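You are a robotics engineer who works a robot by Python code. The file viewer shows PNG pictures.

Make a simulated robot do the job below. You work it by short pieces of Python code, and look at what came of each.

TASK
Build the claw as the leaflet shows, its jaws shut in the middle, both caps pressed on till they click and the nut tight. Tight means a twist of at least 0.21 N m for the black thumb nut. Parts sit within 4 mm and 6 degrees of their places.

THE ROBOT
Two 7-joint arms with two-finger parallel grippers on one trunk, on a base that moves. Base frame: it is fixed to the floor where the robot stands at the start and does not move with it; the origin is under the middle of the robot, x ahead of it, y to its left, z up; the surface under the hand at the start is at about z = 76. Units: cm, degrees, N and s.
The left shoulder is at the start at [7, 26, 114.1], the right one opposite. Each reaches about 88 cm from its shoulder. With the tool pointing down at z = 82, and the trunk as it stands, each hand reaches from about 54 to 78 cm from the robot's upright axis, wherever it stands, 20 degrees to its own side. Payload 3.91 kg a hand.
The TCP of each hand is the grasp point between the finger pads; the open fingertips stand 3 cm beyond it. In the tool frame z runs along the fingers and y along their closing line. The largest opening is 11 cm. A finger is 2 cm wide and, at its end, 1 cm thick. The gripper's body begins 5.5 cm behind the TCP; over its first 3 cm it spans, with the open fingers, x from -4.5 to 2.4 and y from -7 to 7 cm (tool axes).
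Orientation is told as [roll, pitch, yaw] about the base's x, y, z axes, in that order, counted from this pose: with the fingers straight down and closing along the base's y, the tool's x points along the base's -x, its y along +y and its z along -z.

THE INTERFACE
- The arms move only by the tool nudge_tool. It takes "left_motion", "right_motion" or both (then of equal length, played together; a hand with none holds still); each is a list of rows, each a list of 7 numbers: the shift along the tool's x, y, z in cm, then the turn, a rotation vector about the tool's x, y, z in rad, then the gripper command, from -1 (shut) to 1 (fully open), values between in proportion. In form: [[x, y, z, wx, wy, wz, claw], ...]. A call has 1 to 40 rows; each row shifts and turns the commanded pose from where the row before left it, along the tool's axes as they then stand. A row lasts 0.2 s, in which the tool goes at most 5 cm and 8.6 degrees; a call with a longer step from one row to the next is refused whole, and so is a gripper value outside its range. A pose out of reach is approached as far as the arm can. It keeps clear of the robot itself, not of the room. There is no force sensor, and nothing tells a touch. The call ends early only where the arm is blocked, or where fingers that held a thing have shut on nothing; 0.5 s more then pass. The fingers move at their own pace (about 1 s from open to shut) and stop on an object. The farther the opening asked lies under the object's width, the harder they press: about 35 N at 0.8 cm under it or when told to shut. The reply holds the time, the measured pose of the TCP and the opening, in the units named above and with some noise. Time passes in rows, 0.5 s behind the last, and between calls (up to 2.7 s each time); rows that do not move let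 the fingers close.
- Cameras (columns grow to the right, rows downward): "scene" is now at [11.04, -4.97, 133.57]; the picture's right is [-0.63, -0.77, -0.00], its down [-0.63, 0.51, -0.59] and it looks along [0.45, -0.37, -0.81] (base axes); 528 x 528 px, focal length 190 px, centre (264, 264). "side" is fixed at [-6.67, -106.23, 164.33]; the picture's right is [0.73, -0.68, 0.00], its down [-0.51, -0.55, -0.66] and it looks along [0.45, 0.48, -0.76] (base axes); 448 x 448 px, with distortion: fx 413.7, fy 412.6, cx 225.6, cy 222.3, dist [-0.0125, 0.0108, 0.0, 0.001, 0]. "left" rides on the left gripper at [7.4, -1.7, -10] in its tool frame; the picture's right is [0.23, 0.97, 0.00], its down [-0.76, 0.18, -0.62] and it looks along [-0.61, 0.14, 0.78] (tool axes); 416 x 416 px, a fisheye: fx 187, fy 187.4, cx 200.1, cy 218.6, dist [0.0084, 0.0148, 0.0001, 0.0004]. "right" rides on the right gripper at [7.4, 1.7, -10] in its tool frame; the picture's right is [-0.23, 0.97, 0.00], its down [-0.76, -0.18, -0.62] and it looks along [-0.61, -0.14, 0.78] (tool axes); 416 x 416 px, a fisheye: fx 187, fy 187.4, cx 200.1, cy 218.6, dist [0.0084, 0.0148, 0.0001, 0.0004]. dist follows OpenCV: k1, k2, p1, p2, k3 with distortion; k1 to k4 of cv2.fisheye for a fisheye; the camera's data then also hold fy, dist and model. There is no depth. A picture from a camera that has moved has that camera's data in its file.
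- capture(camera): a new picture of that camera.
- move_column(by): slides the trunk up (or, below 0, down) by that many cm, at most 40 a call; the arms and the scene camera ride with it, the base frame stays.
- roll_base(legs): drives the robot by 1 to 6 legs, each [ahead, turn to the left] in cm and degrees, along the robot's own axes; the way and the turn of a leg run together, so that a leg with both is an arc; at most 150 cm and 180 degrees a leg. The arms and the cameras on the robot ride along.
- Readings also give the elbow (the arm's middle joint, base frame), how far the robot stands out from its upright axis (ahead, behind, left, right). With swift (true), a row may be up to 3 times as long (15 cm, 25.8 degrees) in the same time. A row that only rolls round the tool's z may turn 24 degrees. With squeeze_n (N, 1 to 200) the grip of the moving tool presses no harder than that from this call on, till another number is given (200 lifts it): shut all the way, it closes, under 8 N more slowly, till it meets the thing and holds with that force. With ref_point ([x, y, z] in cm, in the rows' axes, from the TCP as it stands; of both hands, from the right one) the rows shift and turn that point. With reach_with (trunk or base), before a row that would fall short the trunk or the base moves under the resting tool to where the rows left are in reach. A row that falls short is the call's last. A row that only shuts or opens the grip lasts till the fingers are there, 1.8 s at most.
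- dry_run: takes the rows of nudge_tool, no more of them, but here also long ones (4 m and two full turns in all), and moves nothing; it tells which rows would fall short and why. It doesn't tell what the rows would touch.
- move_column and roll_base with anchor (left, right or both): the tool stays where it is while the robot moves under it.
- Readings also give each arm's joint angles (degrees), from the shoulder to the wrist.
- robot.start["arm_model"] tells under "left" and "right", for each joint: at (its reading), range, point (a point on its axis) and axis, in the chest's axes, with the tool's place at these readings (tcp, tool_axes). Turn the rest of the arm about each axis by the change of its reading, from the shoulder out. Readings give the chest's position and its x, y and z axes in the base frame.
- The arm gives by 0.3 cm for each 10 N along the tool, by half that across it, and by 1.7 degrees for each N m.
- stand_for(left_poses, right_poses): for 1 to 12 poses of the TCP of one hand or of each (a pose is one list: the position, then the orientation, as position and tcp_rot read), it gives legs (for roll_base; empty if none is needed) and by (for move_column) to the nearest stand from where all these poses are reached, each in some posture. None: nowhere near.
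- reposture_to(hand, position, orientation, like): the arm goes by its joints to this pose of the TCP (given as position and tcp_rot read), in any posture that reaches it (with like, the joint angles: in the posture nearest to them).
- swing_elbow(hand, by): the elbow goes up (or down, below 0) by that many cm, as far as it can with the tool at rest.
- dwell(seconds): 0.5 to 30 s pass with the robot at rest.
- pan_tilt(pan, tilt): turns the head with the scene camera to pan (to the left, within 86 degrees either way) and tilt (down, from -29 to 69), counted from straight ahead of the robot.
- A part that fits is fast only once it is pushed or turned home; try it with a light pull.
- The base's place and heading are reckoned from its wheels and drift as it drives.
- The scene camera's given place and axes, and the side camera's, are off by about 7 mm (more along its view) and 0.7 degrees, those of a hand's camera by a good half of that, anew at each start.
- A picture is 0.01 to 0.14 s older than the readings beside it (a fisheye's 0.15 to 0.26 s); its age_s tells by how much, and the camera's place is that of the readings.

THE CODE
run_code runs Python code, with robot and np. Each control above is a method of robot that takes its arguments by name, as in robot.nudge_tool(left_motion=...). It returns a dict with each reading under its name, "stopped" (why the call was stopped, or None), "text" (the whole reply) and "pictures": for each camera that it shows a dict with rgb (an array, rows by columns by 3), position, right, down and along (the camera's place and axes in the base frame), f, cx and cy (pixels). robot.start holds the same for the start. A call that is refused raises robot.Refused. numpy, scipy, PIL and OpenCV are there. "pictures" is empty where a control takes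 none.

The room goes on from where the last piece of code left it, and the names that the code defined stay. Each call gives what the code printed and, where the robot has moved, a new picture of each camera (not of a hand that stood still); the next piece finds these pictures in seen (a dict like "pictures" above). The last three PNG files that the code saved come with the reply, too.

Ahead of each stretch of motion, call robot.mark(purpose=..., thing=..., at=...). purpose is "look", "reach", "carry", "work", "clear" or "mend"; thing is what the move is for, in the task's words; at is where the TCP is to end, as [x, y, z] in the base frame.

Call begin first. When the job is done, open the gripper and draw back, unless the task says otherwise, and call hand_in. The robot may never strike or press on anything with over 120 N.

Request:
begin()

```text
The code runs in /workdir/runs/start0.
clock: 0.0
left_position: [45.26, -6.91, 109.3]
left_tcp_rot: [0.1, 0.1, 0.0]
left_grip_width: 11.0
left_joint angles: [139.2, -11.6, -117.3, 88.6, -50.8, 48.7, -164.1]
left_elbow: [31.78, 15.61, 140.67]
right_position: [40.96, -48.29, 100.18]
right_tcp_rot: [-0.1, 0.0, 0.0]
right_grip_width: 11.0
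right_joint angles: [-23.7, 126.4, 17.0, 116.5, -64.4, 24.2, 135.2]
right_elbow: [19.04, -56.03, 134.01]
trunk travel left (down, up): [-65.1, 28.9]
robot x, y, heading: [0.14, -0.06, 0.1]
stands out: [50.3, 28.4, 32.7, 64.4]
chest position: [0.07, 0.0, 114.17]
chest axes: [[1.0, 0.0, -0.0001], [0.0, 1.0, 0.0003], [0.0001, -0.0003, 1.0]]
head pan, tilt: [-39.3, 54.1]
at 0 s; pictures: scene, right, left, side
```

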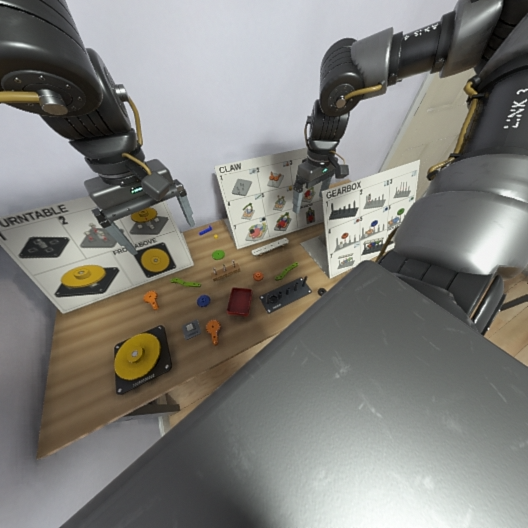

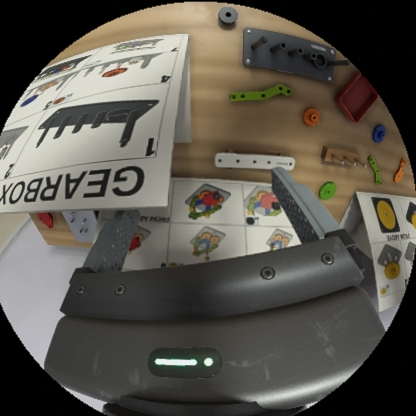

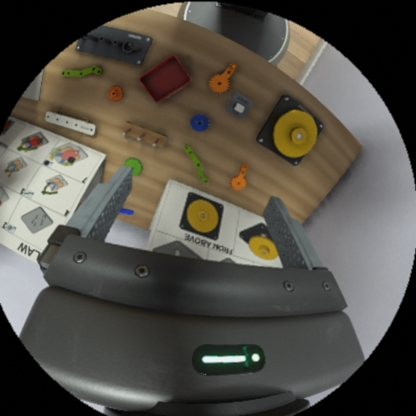

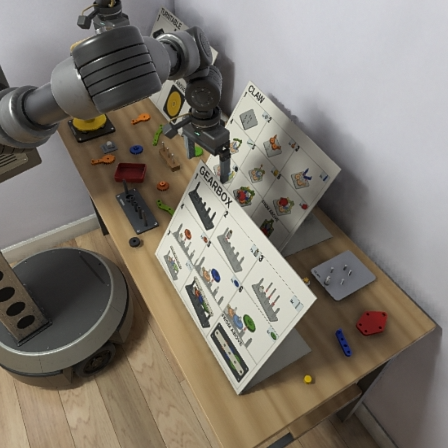

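```python
from PIL import Image
import cv2, os
print(os.getcwd())
S=robot.start
print(S.keys())
for k,p in S['pictures'].items():
    print(k,{a:(b if a!='rgb' else b.shape) for a,b in p.items()})
def up(p,name,box=None,s=3):
    im=Image.fromarray(p['rgb'] if isinstance(p,dict) else p)
    if box: im=im.crop(box)
    im=im.resize((int(im.width*s),int(im.height*s)),Image.LANCZOS)
    im.save(name)
up(S['pictures']['side'],'a.png',None,3)
up(S['pictures']['right'],'b.png',None,3)
up(S['pictures']['left'],'c.png',None,3)
print(S['arm_model'])
```

```text
/workdir/runs/start0
dict_keys(['stopped', 'text', 'clock', 'left_position', 'left_tcp_rot', 'left_grip_width', 'left_joint angles', 'left_elbow', 'right_position', 'right_tcp_rot', 'right_grip_width', 'right_joint angles', 'right_elbow', 'trunk travel left (down, up)', 'robot x, y, heading', 'stands out', 'chest position', 'chest axes', 'head pan, tilt', 'pictures', 'arm_model'])
scene {'position': array([ 11.04,  -4.97, 133.57]), 'right': array([-6.336e-01, -7.736e-01, -1.000e-04]), 'down': array([-0.6271,  0.5138, -0.5854]), 'along': array([ 0.453 , -0.3709, -0.8107]), 'f': 190.2, 'cx': 264.0, 'cy': 264.0, 'age_s': 0.031, 'rgb': (528, 528, 3)}
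right {'position': array([ 33.84, -46.47, 110.16]), 'right': array([2.272e-01, 9.739e-01, 1.000e-04]), 'down': array([ 0.7617, -0.1779,  0.623 ]), 'along': array([ 0.6068, -0.1415, -0.7823]), 'f': 187.0, 'cx': 200.1, 'cy': 218.6, 'fy': 187.4, 'dist': array([0.0084, 0.0148, 0.0001, 0.0004]), 'model': 'fisheye', 'age_s': 0.178, 'rgb': (416, 416, 3)}
left {'position': array([ 37.83,  -8.53, 119.22]), 'right': array([-2.282e-01,  9.736e-01,  2.000e-04]), 'down': array([0.7618, 0.1785, 0.6229]), 'along': array([ 0.6063,  0.1422, -0.7823]), 'f': 187.0, 'cx': 200.1, 'cy': 218.6, 'fy': 187.4, 'dist': array([0.0084, 0.0148, 0.0001, 0.0004]), 'model': 'fisheye', 'age_s': 0.215, 'rgb': (416, 416, 3)}
side {'position': array([  -6.67, -106.23,  164.33]), 'right': array([ 0.7339, -0.6793,  0.    ]), 'down': array([-0.5129, -0.5541, -0.6557]), 'along': array([ 0.4454,  0.4812, -0.7551]), 'f': 413.7, 'cx': 225.6, 'cy': 222.3, 'fy': 412.6, 'dist': array([-0.0125,  0.0108,  0.    ,  0.001 ,  0.    ]), 'model': 'radial', 'age_s': 0.089, 'rgb': (448, 448, 3)}
{'left': {'at': [139.18, -11.64, -117.29, 88.61, -50.79, 48.75, -164.13], 'range': [[-66.0, 170.0], [-23.0, 147.0], [-147.0, 147.0], [2.0, 144.0], [-84.0, 84.0], [-115.0, 115.0], [-172.0, 172.0]], 'point': [[6.98, 18.81, 0.0], [6.98, 26.05, 0.0], [14.25, 23.76, 8.42], [31.92, 15.72, 26.7], [39.58, -5.15, 19.36], [45.19, -6.74, 14.24], [45.19, -6.74, 8.74]], 'axis': [[0.0, -1.0, 0.0003], [-0.7568, 0.0002, 0.6536], [-0.6402, 0.2016, -0.7413], [0.733, 0.449, -0.511], [-0.6344, 0.1803, -0.7517], [0.2733, 0.9619, 0.0001], [0.0002, -0.0001, 1.0]], 'slides': [False, False, False, False, False, False, False], 'tcp': [45.18, -6.74, -4.76], 'tool_axes': [[-1.0, -0.0002, 0.0002], [-0.0002, 1.0, 0.0001], [-0.0002, 0.0001, -1.0]]}, 'right': {'at':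 [-23.73, 126.37, 17.02, 116.51, -64.43, 24.22, 135.18], 'range': [[-66.0, 170.0], [-23.0, 147.0], [-147.0, 147.0], [2.0, 144.0], [-84.0, 84.0], [-115.0, 115.0], [-172.0, 172.0]], 'point': [[6.98, -18.75, 0.01], [6.98, -25.98, 0.02], [9.69, -35.12, 6.18], [19.02, -55.91, 20.04], [38.7, -45.96, 12.18], [40.96, -48.21, 5.11], [40.96, -48.21, -0.39]], 'axis': [[0.0, -1.0, 0.0003], [-0.9155, 0.0001, 0.4024], [0.2386, -0.805, 0.5431], [0.0418, 0.5673, 0.8225], [0.6465, -0.643, 0.4106], [0.7052, 0.709, -0.0001], [0.0002, -0.0004, -1.0]], 'slides': [False, False, False, False, False, False, False], 'tcp': [40.96, -48.21, -13.89], 'tool_axes': [[-1.0, 0.0003, -0.0002], [0.0003, 1.0, -0.0004], [0.0002, -0.0004, -1.0]]}}
at 0 s; pictures: a.png, b.png, c.png
```

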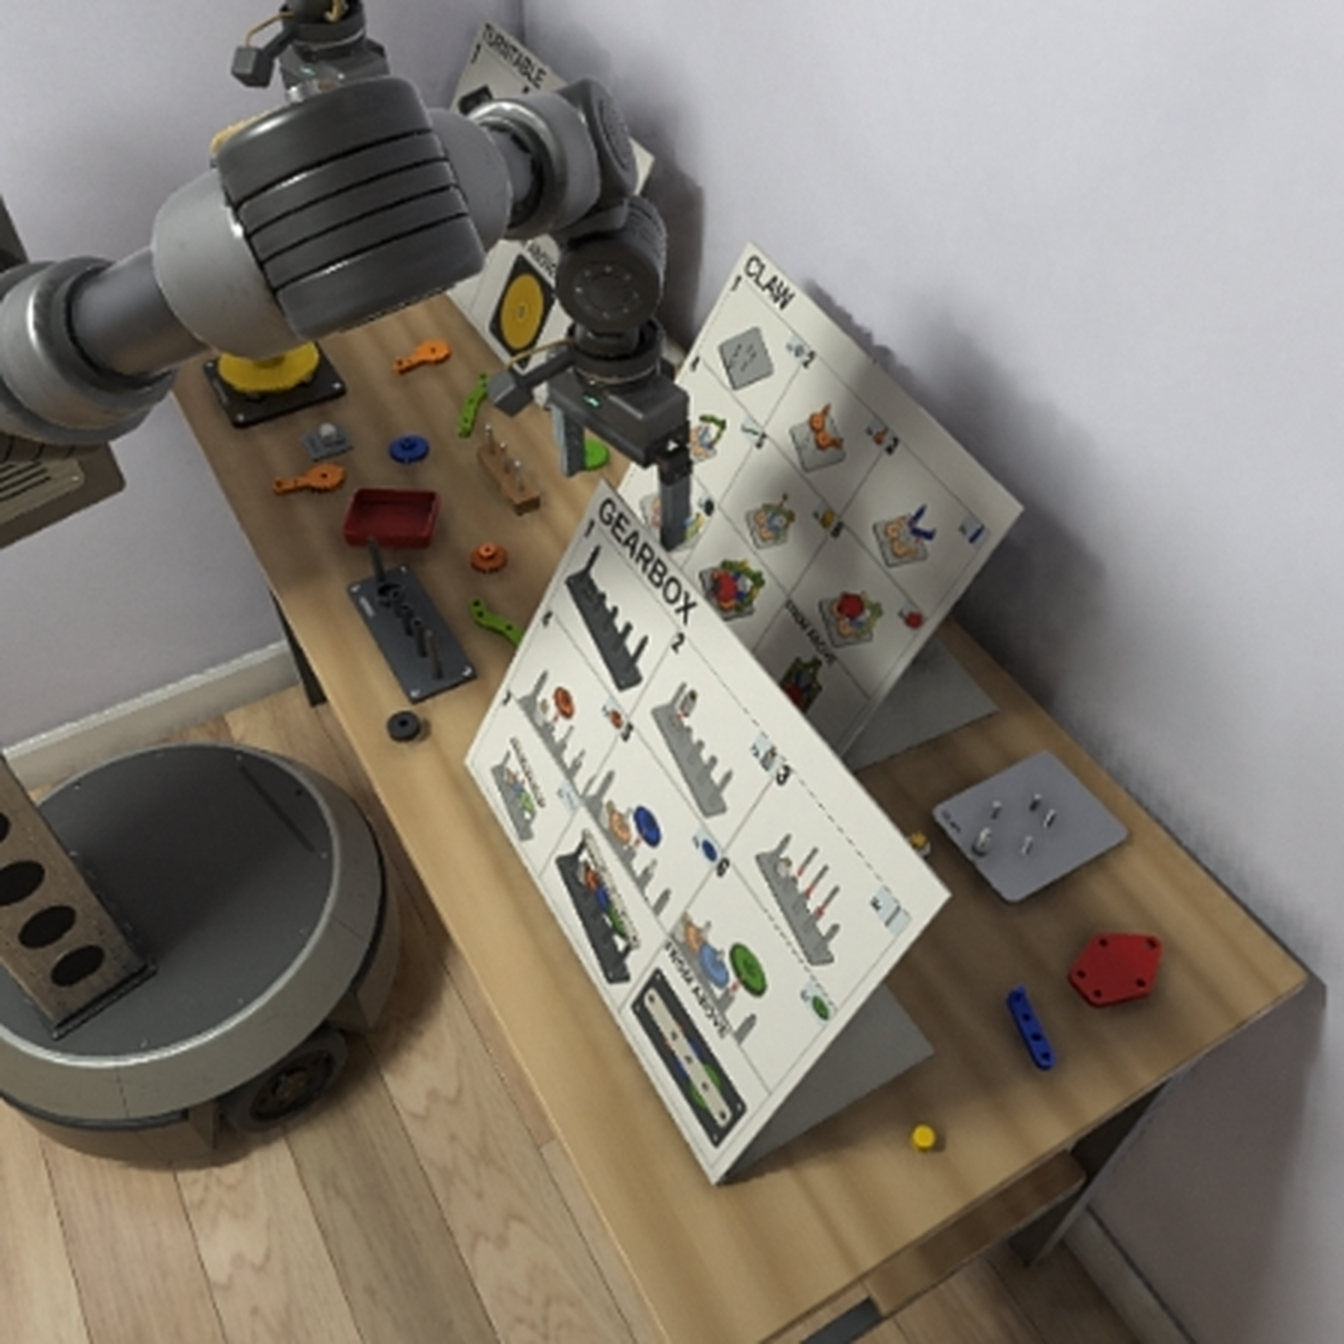

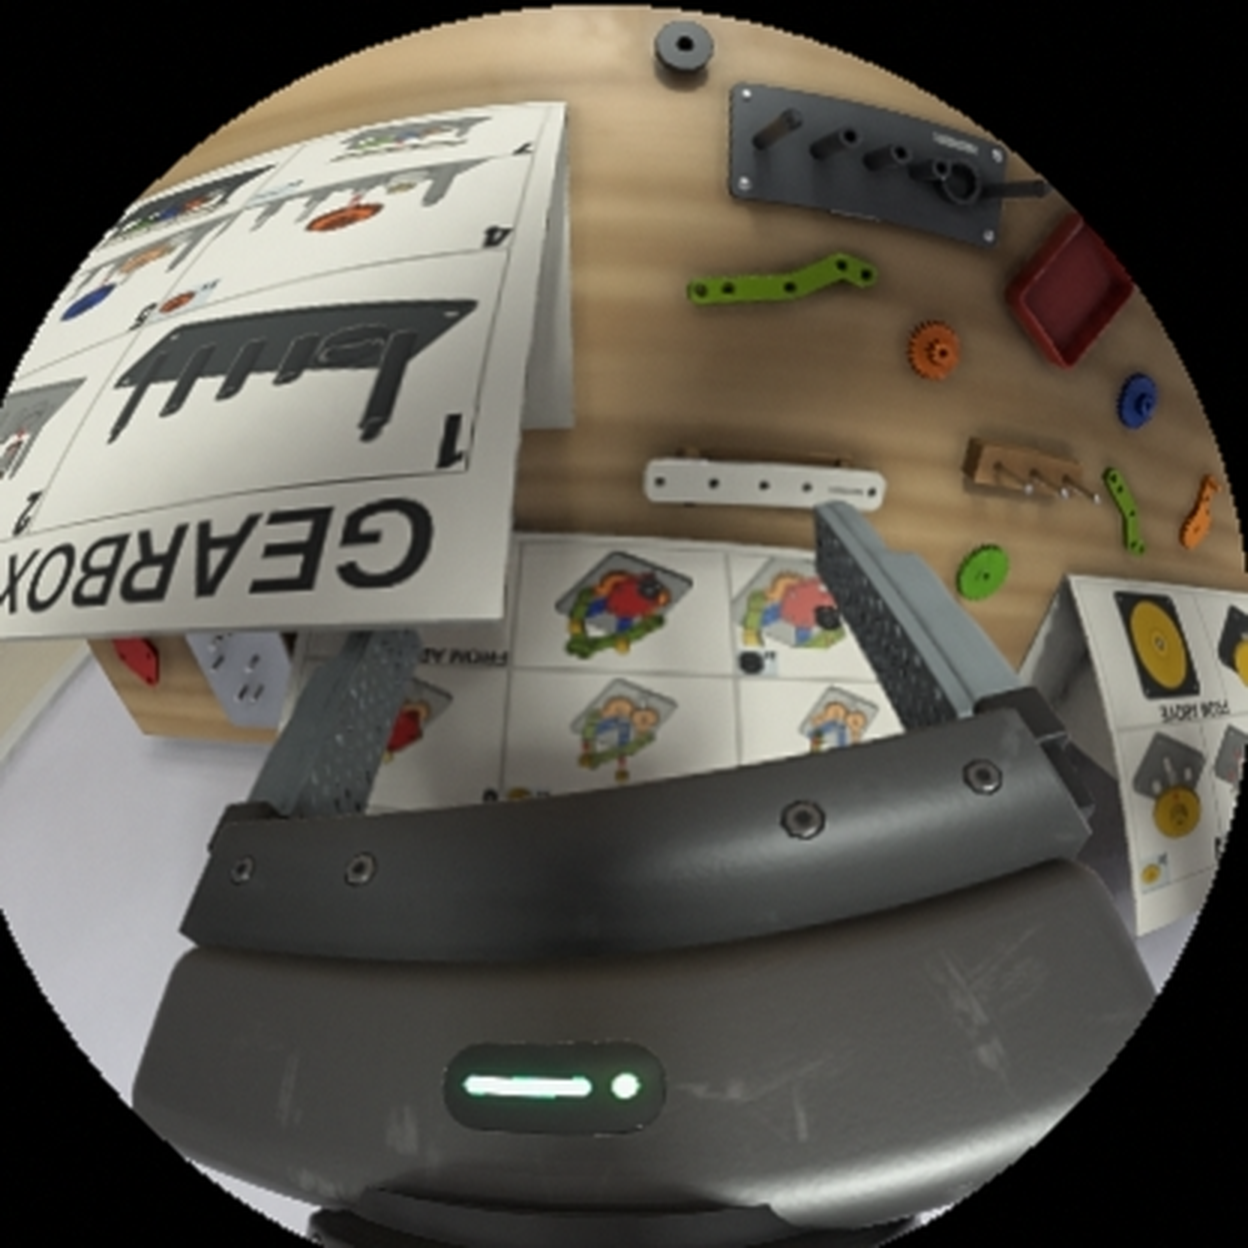

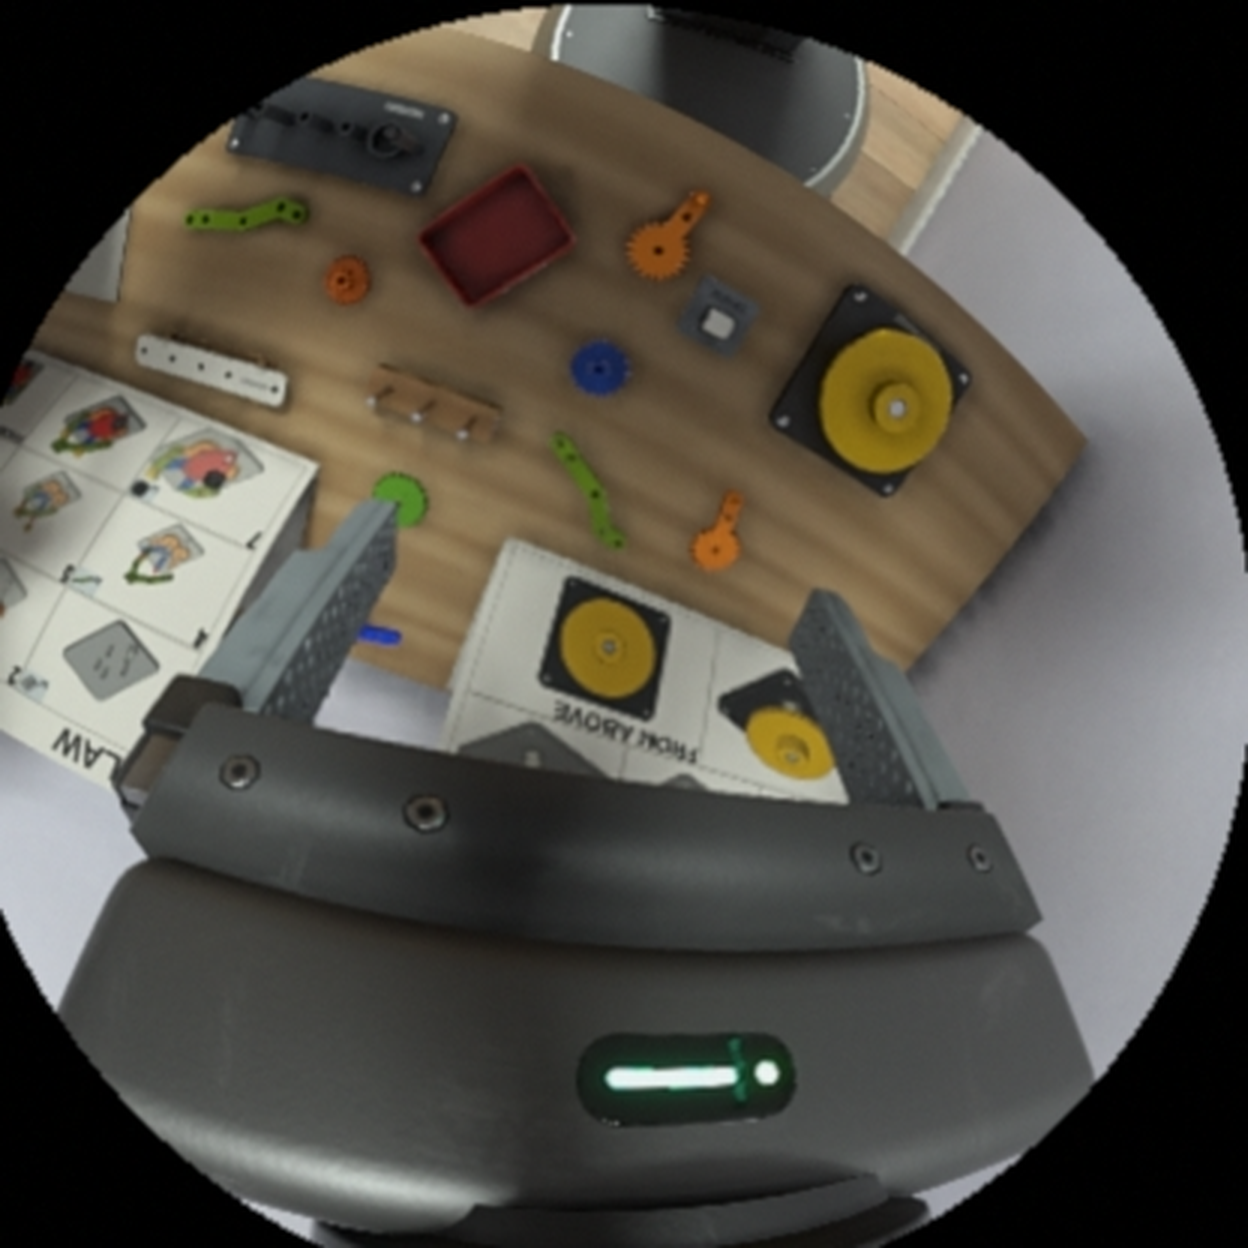

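```python
lib = r'''
import numpy as np, cv2
from PIL import Image, ImageDraw
from scipy.spatial.transform import Rotation as Rot
def camR(p):
    return np.array([p['right'],p['down'],p['along']],float)
def proj(p,X):
    X=np.asarray(X,float); sh=X.shape[:-1]
    Y=(X.reshape(-1,3)-np.asarray(p['position']))@camR(p).T
    fx=p['f']; fy=p.get('fy',fx); m=p.get('model',None)
    if m=='fisheye':
        r=np.hypot(Y[:,0],Y[:,1])+1e-12; th=np.arctan2(r,Y[:,2]); k=p['dist']
        td=th*(1+k[0]*th**2+k[1]*th**4+k[2]*th**6+k[3]*th**8)
        u=fx*td*Y[:,0]/r+p['cx']; v=fy*td*Y[:,1]/r+p['cy']
    else:
        z=np.where(Y[:,2]>1e-3,Y[:,2],1e-3)
        x=Y[:,0]/z; y=Y[:,1]/z
        if m=='radial':
            k1,k2,p1,p2,k3=p['dist']; r2=x*x+y*y; c=1+k1*r2+k2*r2**2+k3*r2**3
            x,y=x*c+2*p1*x*y+p2*(r2+2*x*x), y*c+p1*(r2+2*y*y)+2*p2*x*y
        u=fx*x+p['cx']; v=fy*y+p['cy']
    return np.stack([u,v],-1).reshape(sh+(2,))
def ray(p,uv):
    uv=np.asarray(uv,float); sh=uv.shape[:-1]; uv=uv.reshape(-1,2)
    fx=p['f']; fy=p.get('fy',fx); m=p.get('model',None)
    x=(uv[:,0]-p['cx'])/fx; y=(uv[:,1]-p['cy'])/fy
    if m=='fisheye':
        td=np.hypot(x,y)+1e-12; th=td.copy(); k=p['dist']
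        for i in range(20): th=td/(1+k[0]*th**2+k[1]*th**4+k[2]*th**6+k[3]*th**8)
        d=np.stack([np.sin(th)*x/td,np.sin(th)*y/td,np.cos(th)],-1)
    else:
        if m=='radial':
            k1,k2,p1,p2,k3=p['dist']; x0,y0=x.copy(),y.copy()
            for i in range(20):
                r2=x*x+y*y; c=1+k1*r2+k2*r2**2+k3*r2**3
                x,y=(x0-2*p1*x*y-p2*(r2+2*x*x))/c,(y0-p1*(r2+2*y*y)-2*p2*x*y)/c
        d=np.stack([x,y,np.ones_like(x)],-1); d/=np.linalg.norm(d,axis=1,keepdims=True)
    return (d@camR(p)).reshape(sh+(3,))
def onz(p,uv,z):
    d=ray(p,uv); o=np.asarray(p['position'],float)
    t=(z-o[2])/d[...,2]
    return o+d*t[...,None]
def tri(obs):
    A=np.zeros((3,3)); b=np.zeros(3)
    for p,uv in obs:
        d=ray(p,uv); M=np.eye(3)-np.outer(d,d); A+=M; b+=M@np.asarray(p['position'])
    X=np.linalg.solve(A,b)
    return X,[float(np.linalg.norm(proj(p,X)-uv)) for p,uv in obs]
def plane_img(p,O,U,V,w,h,s):
    # O origin (top-left), U right, V down (unit), w,h cm, s px per cm
    a=(np.arange(int(w*s))+0.0)/s; b=(np.arange(int(h*s))+0.0)/s
    X=np.asarray(O)+a[None,:,None]*np.asarray(U)+b[:,None,None]*np.asarray(V)
    uv=proj(p,X).astype(np.float32)
    return cv2.remap(p['rgb'],uv[...,0],uv[...,1],cv2.INTER_CUBIC)
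def top(p,xr,yr,z,s=20,grid=5,name=None,gain=1.0):
    # image up=+x, left=+y
    im=plane_img(p,[xr[1],yr[1],z],[0,-1,0],[-1,0,0],yr[1]-yr[0],xr[1]-xr[0],s)
    im=Image.fromarray(np.clip(im.astype(float)*gain,0,255).astype(np.uint8))
    if grid:
        d=ImageDraw.Draw(im,'RGBA')
        for x in np.arange(np.ceil(xr[0]/grid)*grid,xr[1]+1e-6,grid):
            v=(xr[1]-x)*s; d.line([(0,v),(im.width,v)],fill=(0,255,255,70)); d.text((2,v),'%g'%x,fill=(255,255,0,255))
        for y in np.arange(np.ceil(yr[0]/grid)*grid,yr[1]+1e-6,grid):
            u=(yr[1]-y)*s; d.line([(u,0),(u,im.height)],fill=(0,255,255,70)); d.text((u+2,2),'%g'%y,fill=(255,255,0,255))
    if name: im.save(name)
    return im
def up(p,name,box=None,s=3,gain=1.0,grid=0):
    a=p['rgb'] if isinstance(p,dict) else p
    im=Image.fromarray(np.clip(a.astype(float)*gain,0,255).astype(np.uint8))
    if box: im=im.crop(box)
    else: box=(0,0,im.width,im.height)
    im=im.resize((int(im.width*s),int(im.height*s)),Image.BICUBIC)
    if grid:
        d=ImageDraw.Draw(im,'RGBA')
        for u in range(-(-box[0]//grid)*grid,box[2],grid):
            x=(u-box[0]+0.5)*s; d.line([(x,0),(x,im.height)],fill=(0,255,255,50)); d.text((x+2,2),str(u),fill=(255,255,0,255))
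        for v in range(-(-box[1]//grid)*grid,box[3],grid):
            y=(v-box[1]+0.5)*s; d.line([(0,y),(im.width,y)],fill=(0,255,255,50)); d.text((2,y+2),str(v),fill=(255,255,0,255))
    if name: im.save(name)
    return im
'''
open('lib.py','w').write(lib); exec(lib)
r=robot.capture(camera='side'); print(r['text']); print(r.keys())
P0=S['pictures']
top(P0['side'],(15,80),(-100,30),76,10,5,'a.png')
top(P0['scene'],(15,80),(-100,30),76,10,5,'b.png')
top(P0['left'],(15,80),(-100,30),76,10,5,'c.png')
```

```text
taken
dict_keys(['stopped', 'text', 'taken', 'pictures'])
at 0 s; pictures: a.png, b.png, c.png
```

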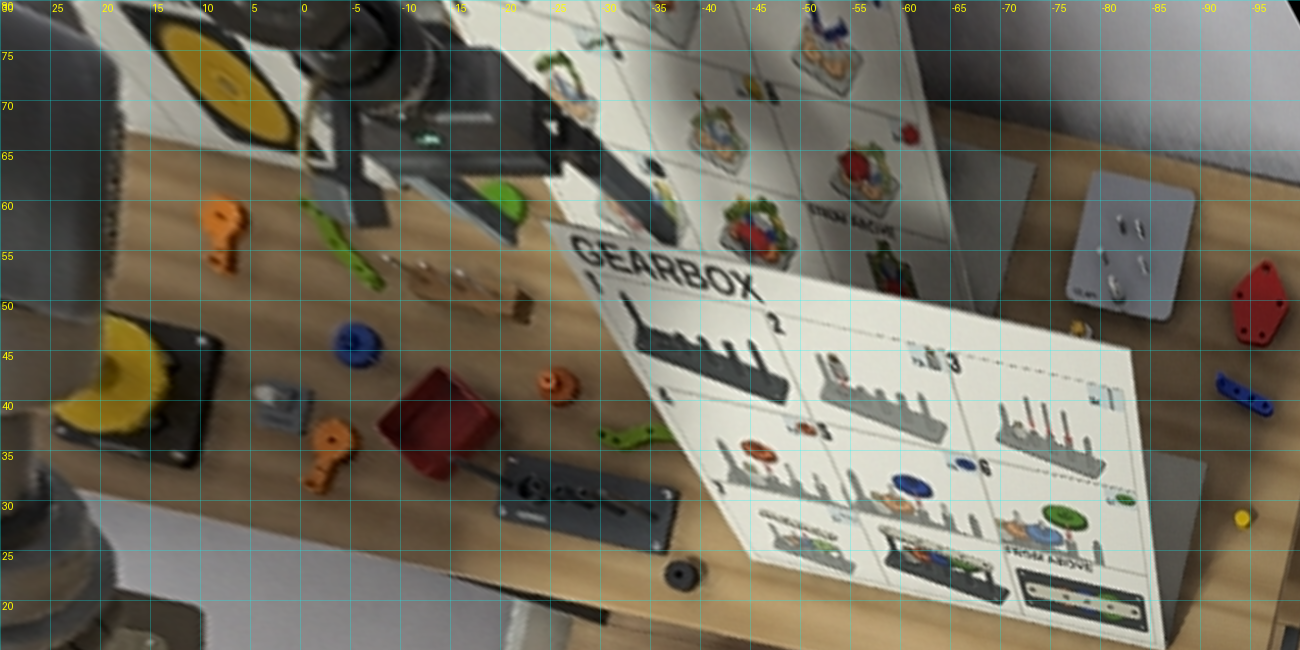

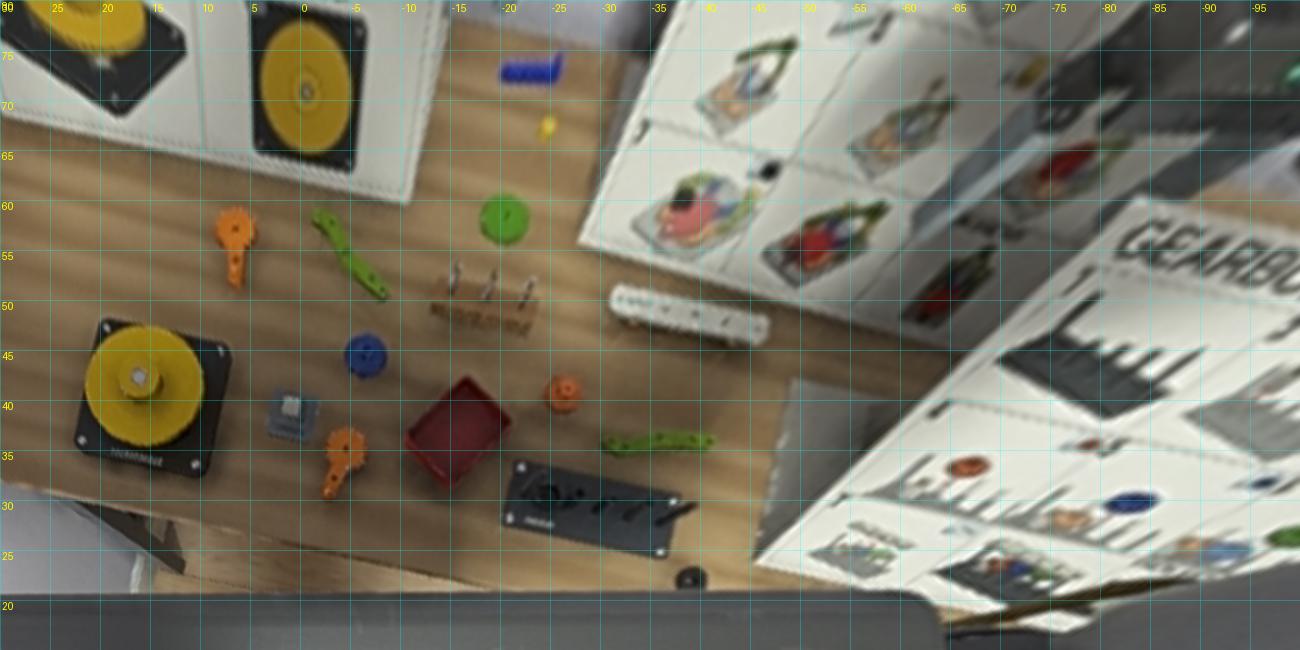

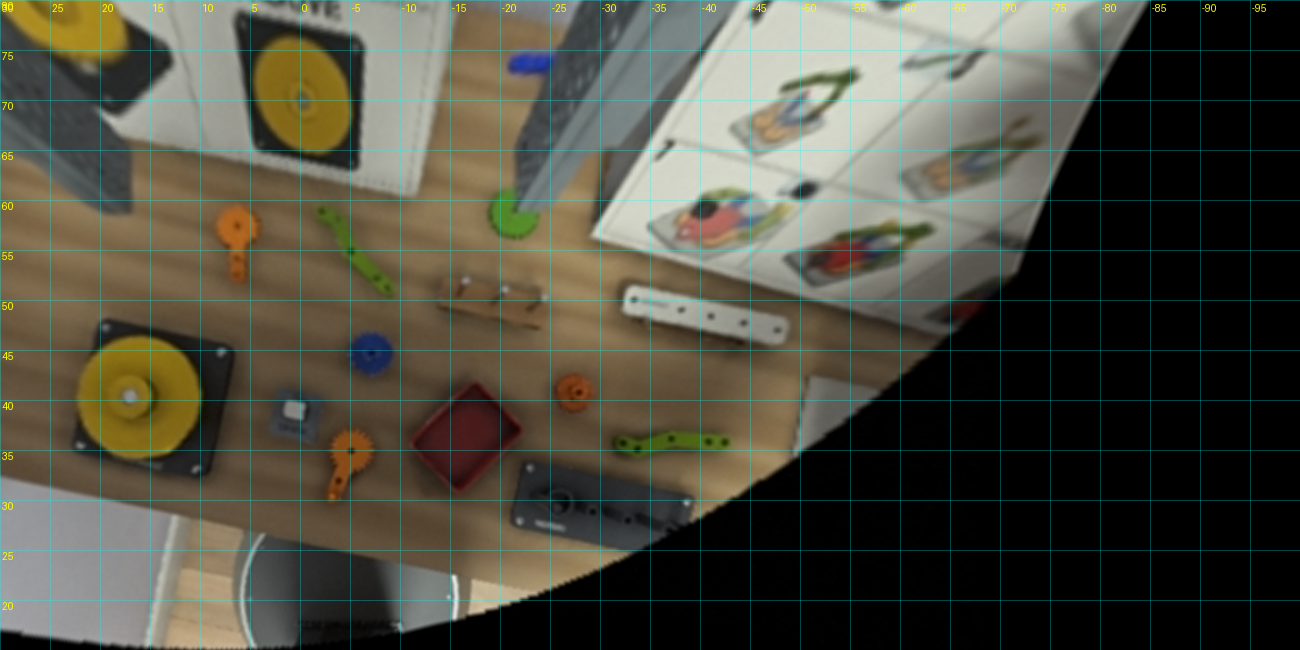

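```python
def cap(cam,n=8):
    ps=[robot.capture(camera=cam)['pictures'][cam] for i in range(n)]
    p=dict(ps[0])
    p['rgbf']=np.mean([q['rgb'].astype(np.float32) for q in ps],0)
    p['rgb']=np.clip(p['rgbf']+0.5,0,255).astype(np.uint8)
    for k in ['position','right','down','along']:
        p[k]=np.mean([q[k] for q in ps],0)
    U,_,Vt=np.linalg.svd(camR(p)); R=U@Vt
    p['right'],p['down'],p['along']=R
    p['sd']=np.std([q['position'] for q in ps],0)
    return p
import time
t=time.time()
A0={c:cap(c,12) for c in ['side','scene','left','right']}
print(time.time()-t)
for c in A0: print(c,A0[c]['position'],A0[c]['sd'])
up(A0['side'],'a.png',(195,70,355,260),7,grid=10)
up(A0['scene'],'b.png',(200,135,430,285),6,grid=10)
up(A0['right'],'c.png',(110,160,320,280),7)
```

```text
12.894055604934692
side [  -6.67 -106.23  164.33] [8.88178420e-16 0.00000000e+00 2.84217094e-14]
scene [ 11.04  -4.97 133.57] [1.77635684e-15 0.00000000e+00 2.84217094e-14]
left [ 37.83  -8.53 119.22] [7.10542736e-15 0.00000000e+00 1.42108547e-14]
right [ 33.84 -46.47 110.16] [7.10542736e-15 7.10542736e-15 1.42108547e-14]
at 0 s; pictures: a.png, b.png, c.png
```

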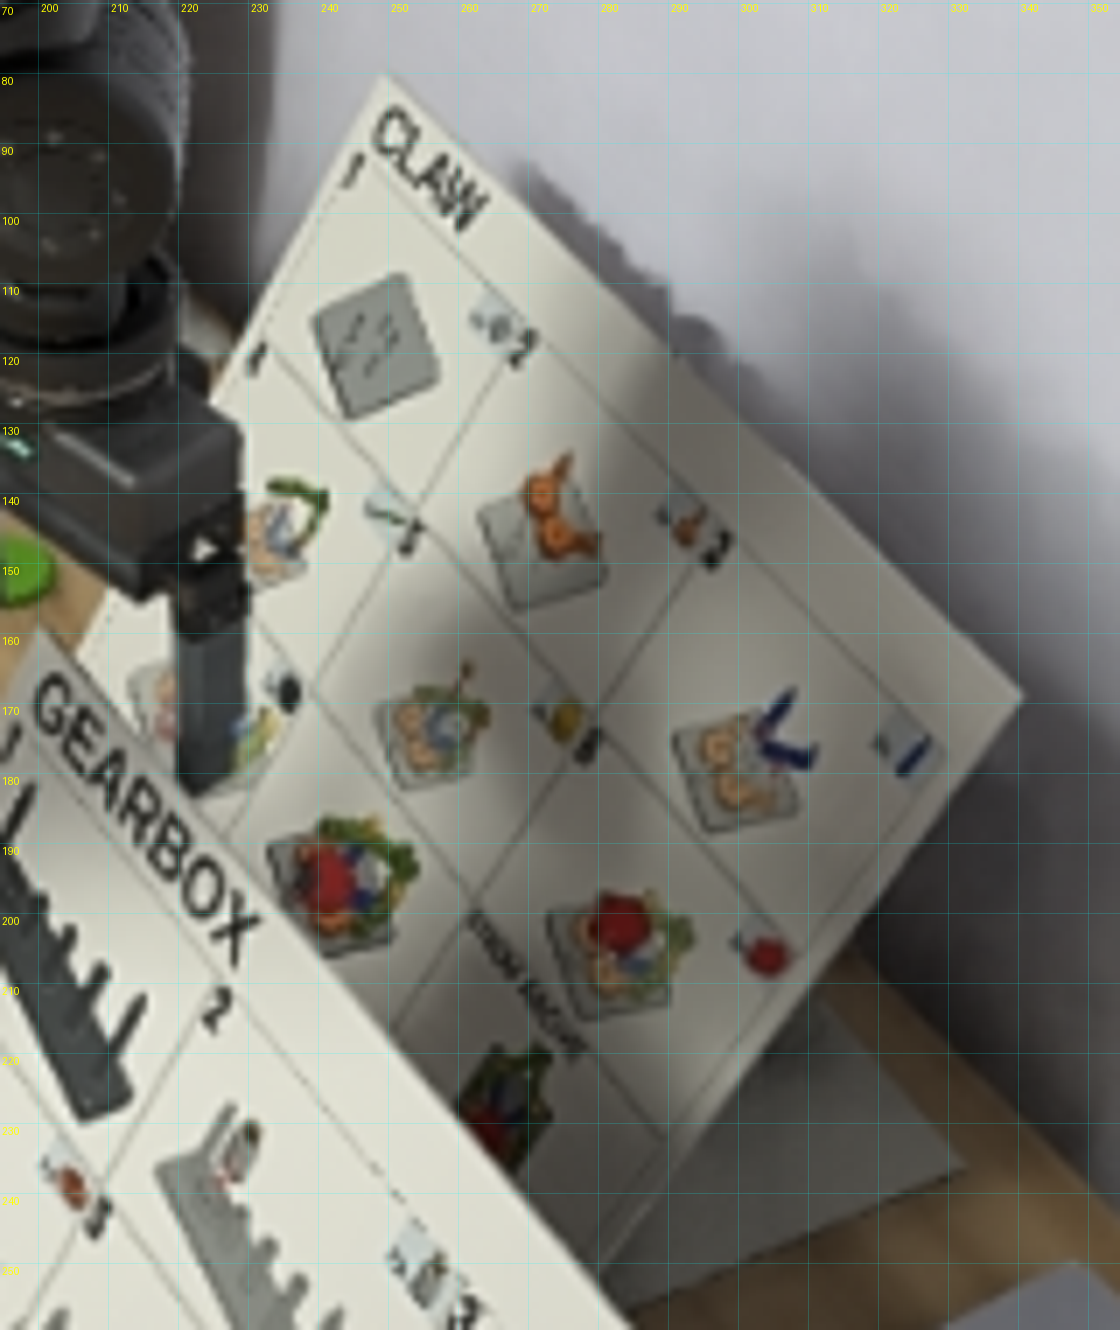

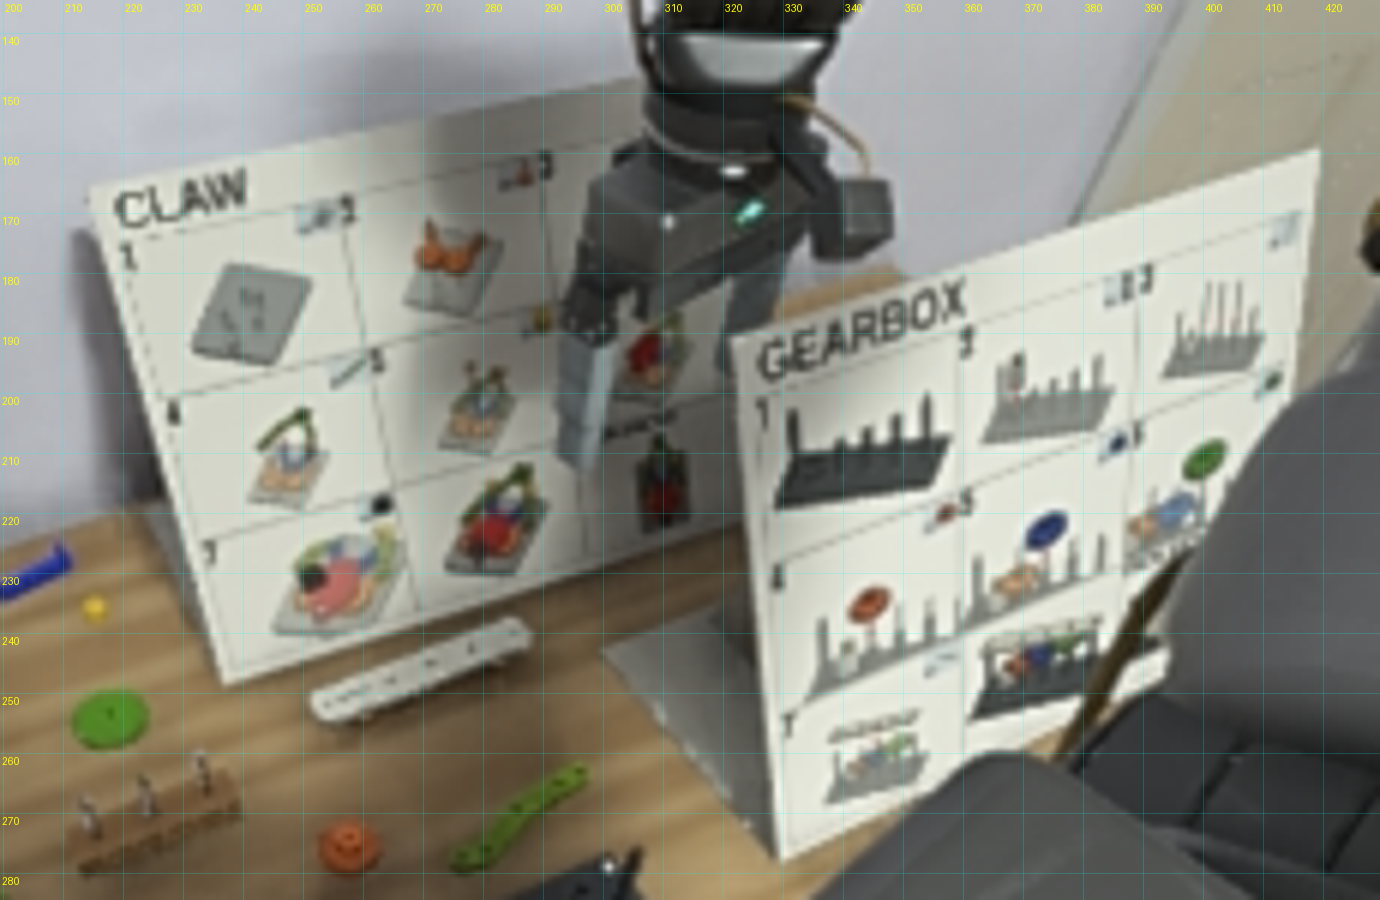

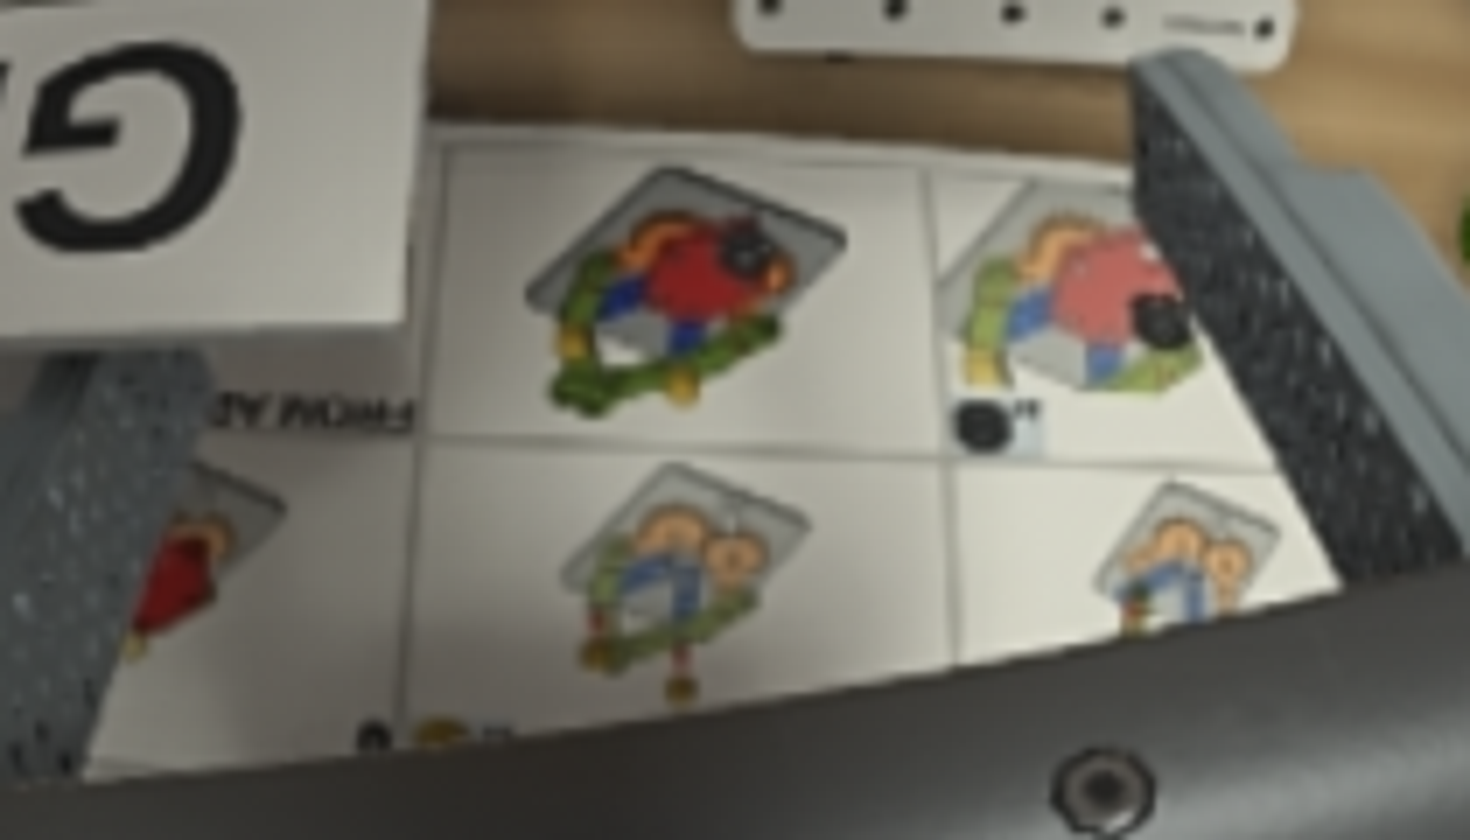

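```python
sd,sc,L,Rr=A0['side'],A0['scene'],A0['left'],A0['right']
print('claw TL',tri([(sd,(249.5,80)),(sc,(214,165.5))]))
print('gear TL',tri([(sd,(200.3,159)),(sc,(321,190.7)),(Rr,(167.3,206))]))
print('gear TR',tri([(sd,(316.5,297.5)),(sc,(419.5,159.5))]))
print('gear BL',tri([(sd,(154.5,254)),(sc,(329.7,278)),(Rr,(188.3,34))]))
print('claw BL',tri([(L,(106,154.7)),(sc,(237,248.7))]))
for n,uv in dict(gearBR=(239,394.5),gearfoot=(311,350),clawfoot=(332.5,236.5),tabBR=(440,328),tabF=(247,447),tabF2=(108,228)).items(): print(n,onz(sd,uv,76))
print(onz(sd,(341,169),99.5))
up(sd,'a.png',(295,240,400,390),9,grid=10)
up(Rr,'b.png',(20,195,120,260),12)
up(sc,'c.png',(190,215,240,265),16,grid=10)
```

```text
claw TL (array([ 70.83719062, -32.21580099, 102.03321172]), [1.9880130515530146, 1.8736927300728092])
gear TL (array([ 38.66726602, -48.87438795, 102.11528307]), [1.4078331460564448, 2.012390487738089, 10.001536882502919])
gear TR (array([ 29.76749176, -89.69525031, 101.51524988]), [2.0673228198997227, 1.0354166898683856])
gear BL (array([ 23.6799062 , -45.63949456,  76.25353789]), [0.9010341581767505, 0.879310696710625, 2.4087278174304543])
claw BL (array([ 56.41323305, -28.52836268,  75.59898157]), [2.184989584741104, 1.4330279143149118])
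gearBR [ 15.18332708 -86.69729226  76.        ]
gearfoot [ 33.70874703 -90.63164428  76.        ]
clawfoot [ 63.45684865 -73.67742679  76.        ]
tabBR [  59.77375166 -107.52501216   76.        ]
tabF [  9.45191025 -94.83581716  76.        ]
tabF2 [ 19.83648921 -29.13062193  76.        ]
[ 62.62112503 -71.09416185  99.5       ]
at 0 s; pictures: a.png, b.png, c.png
```

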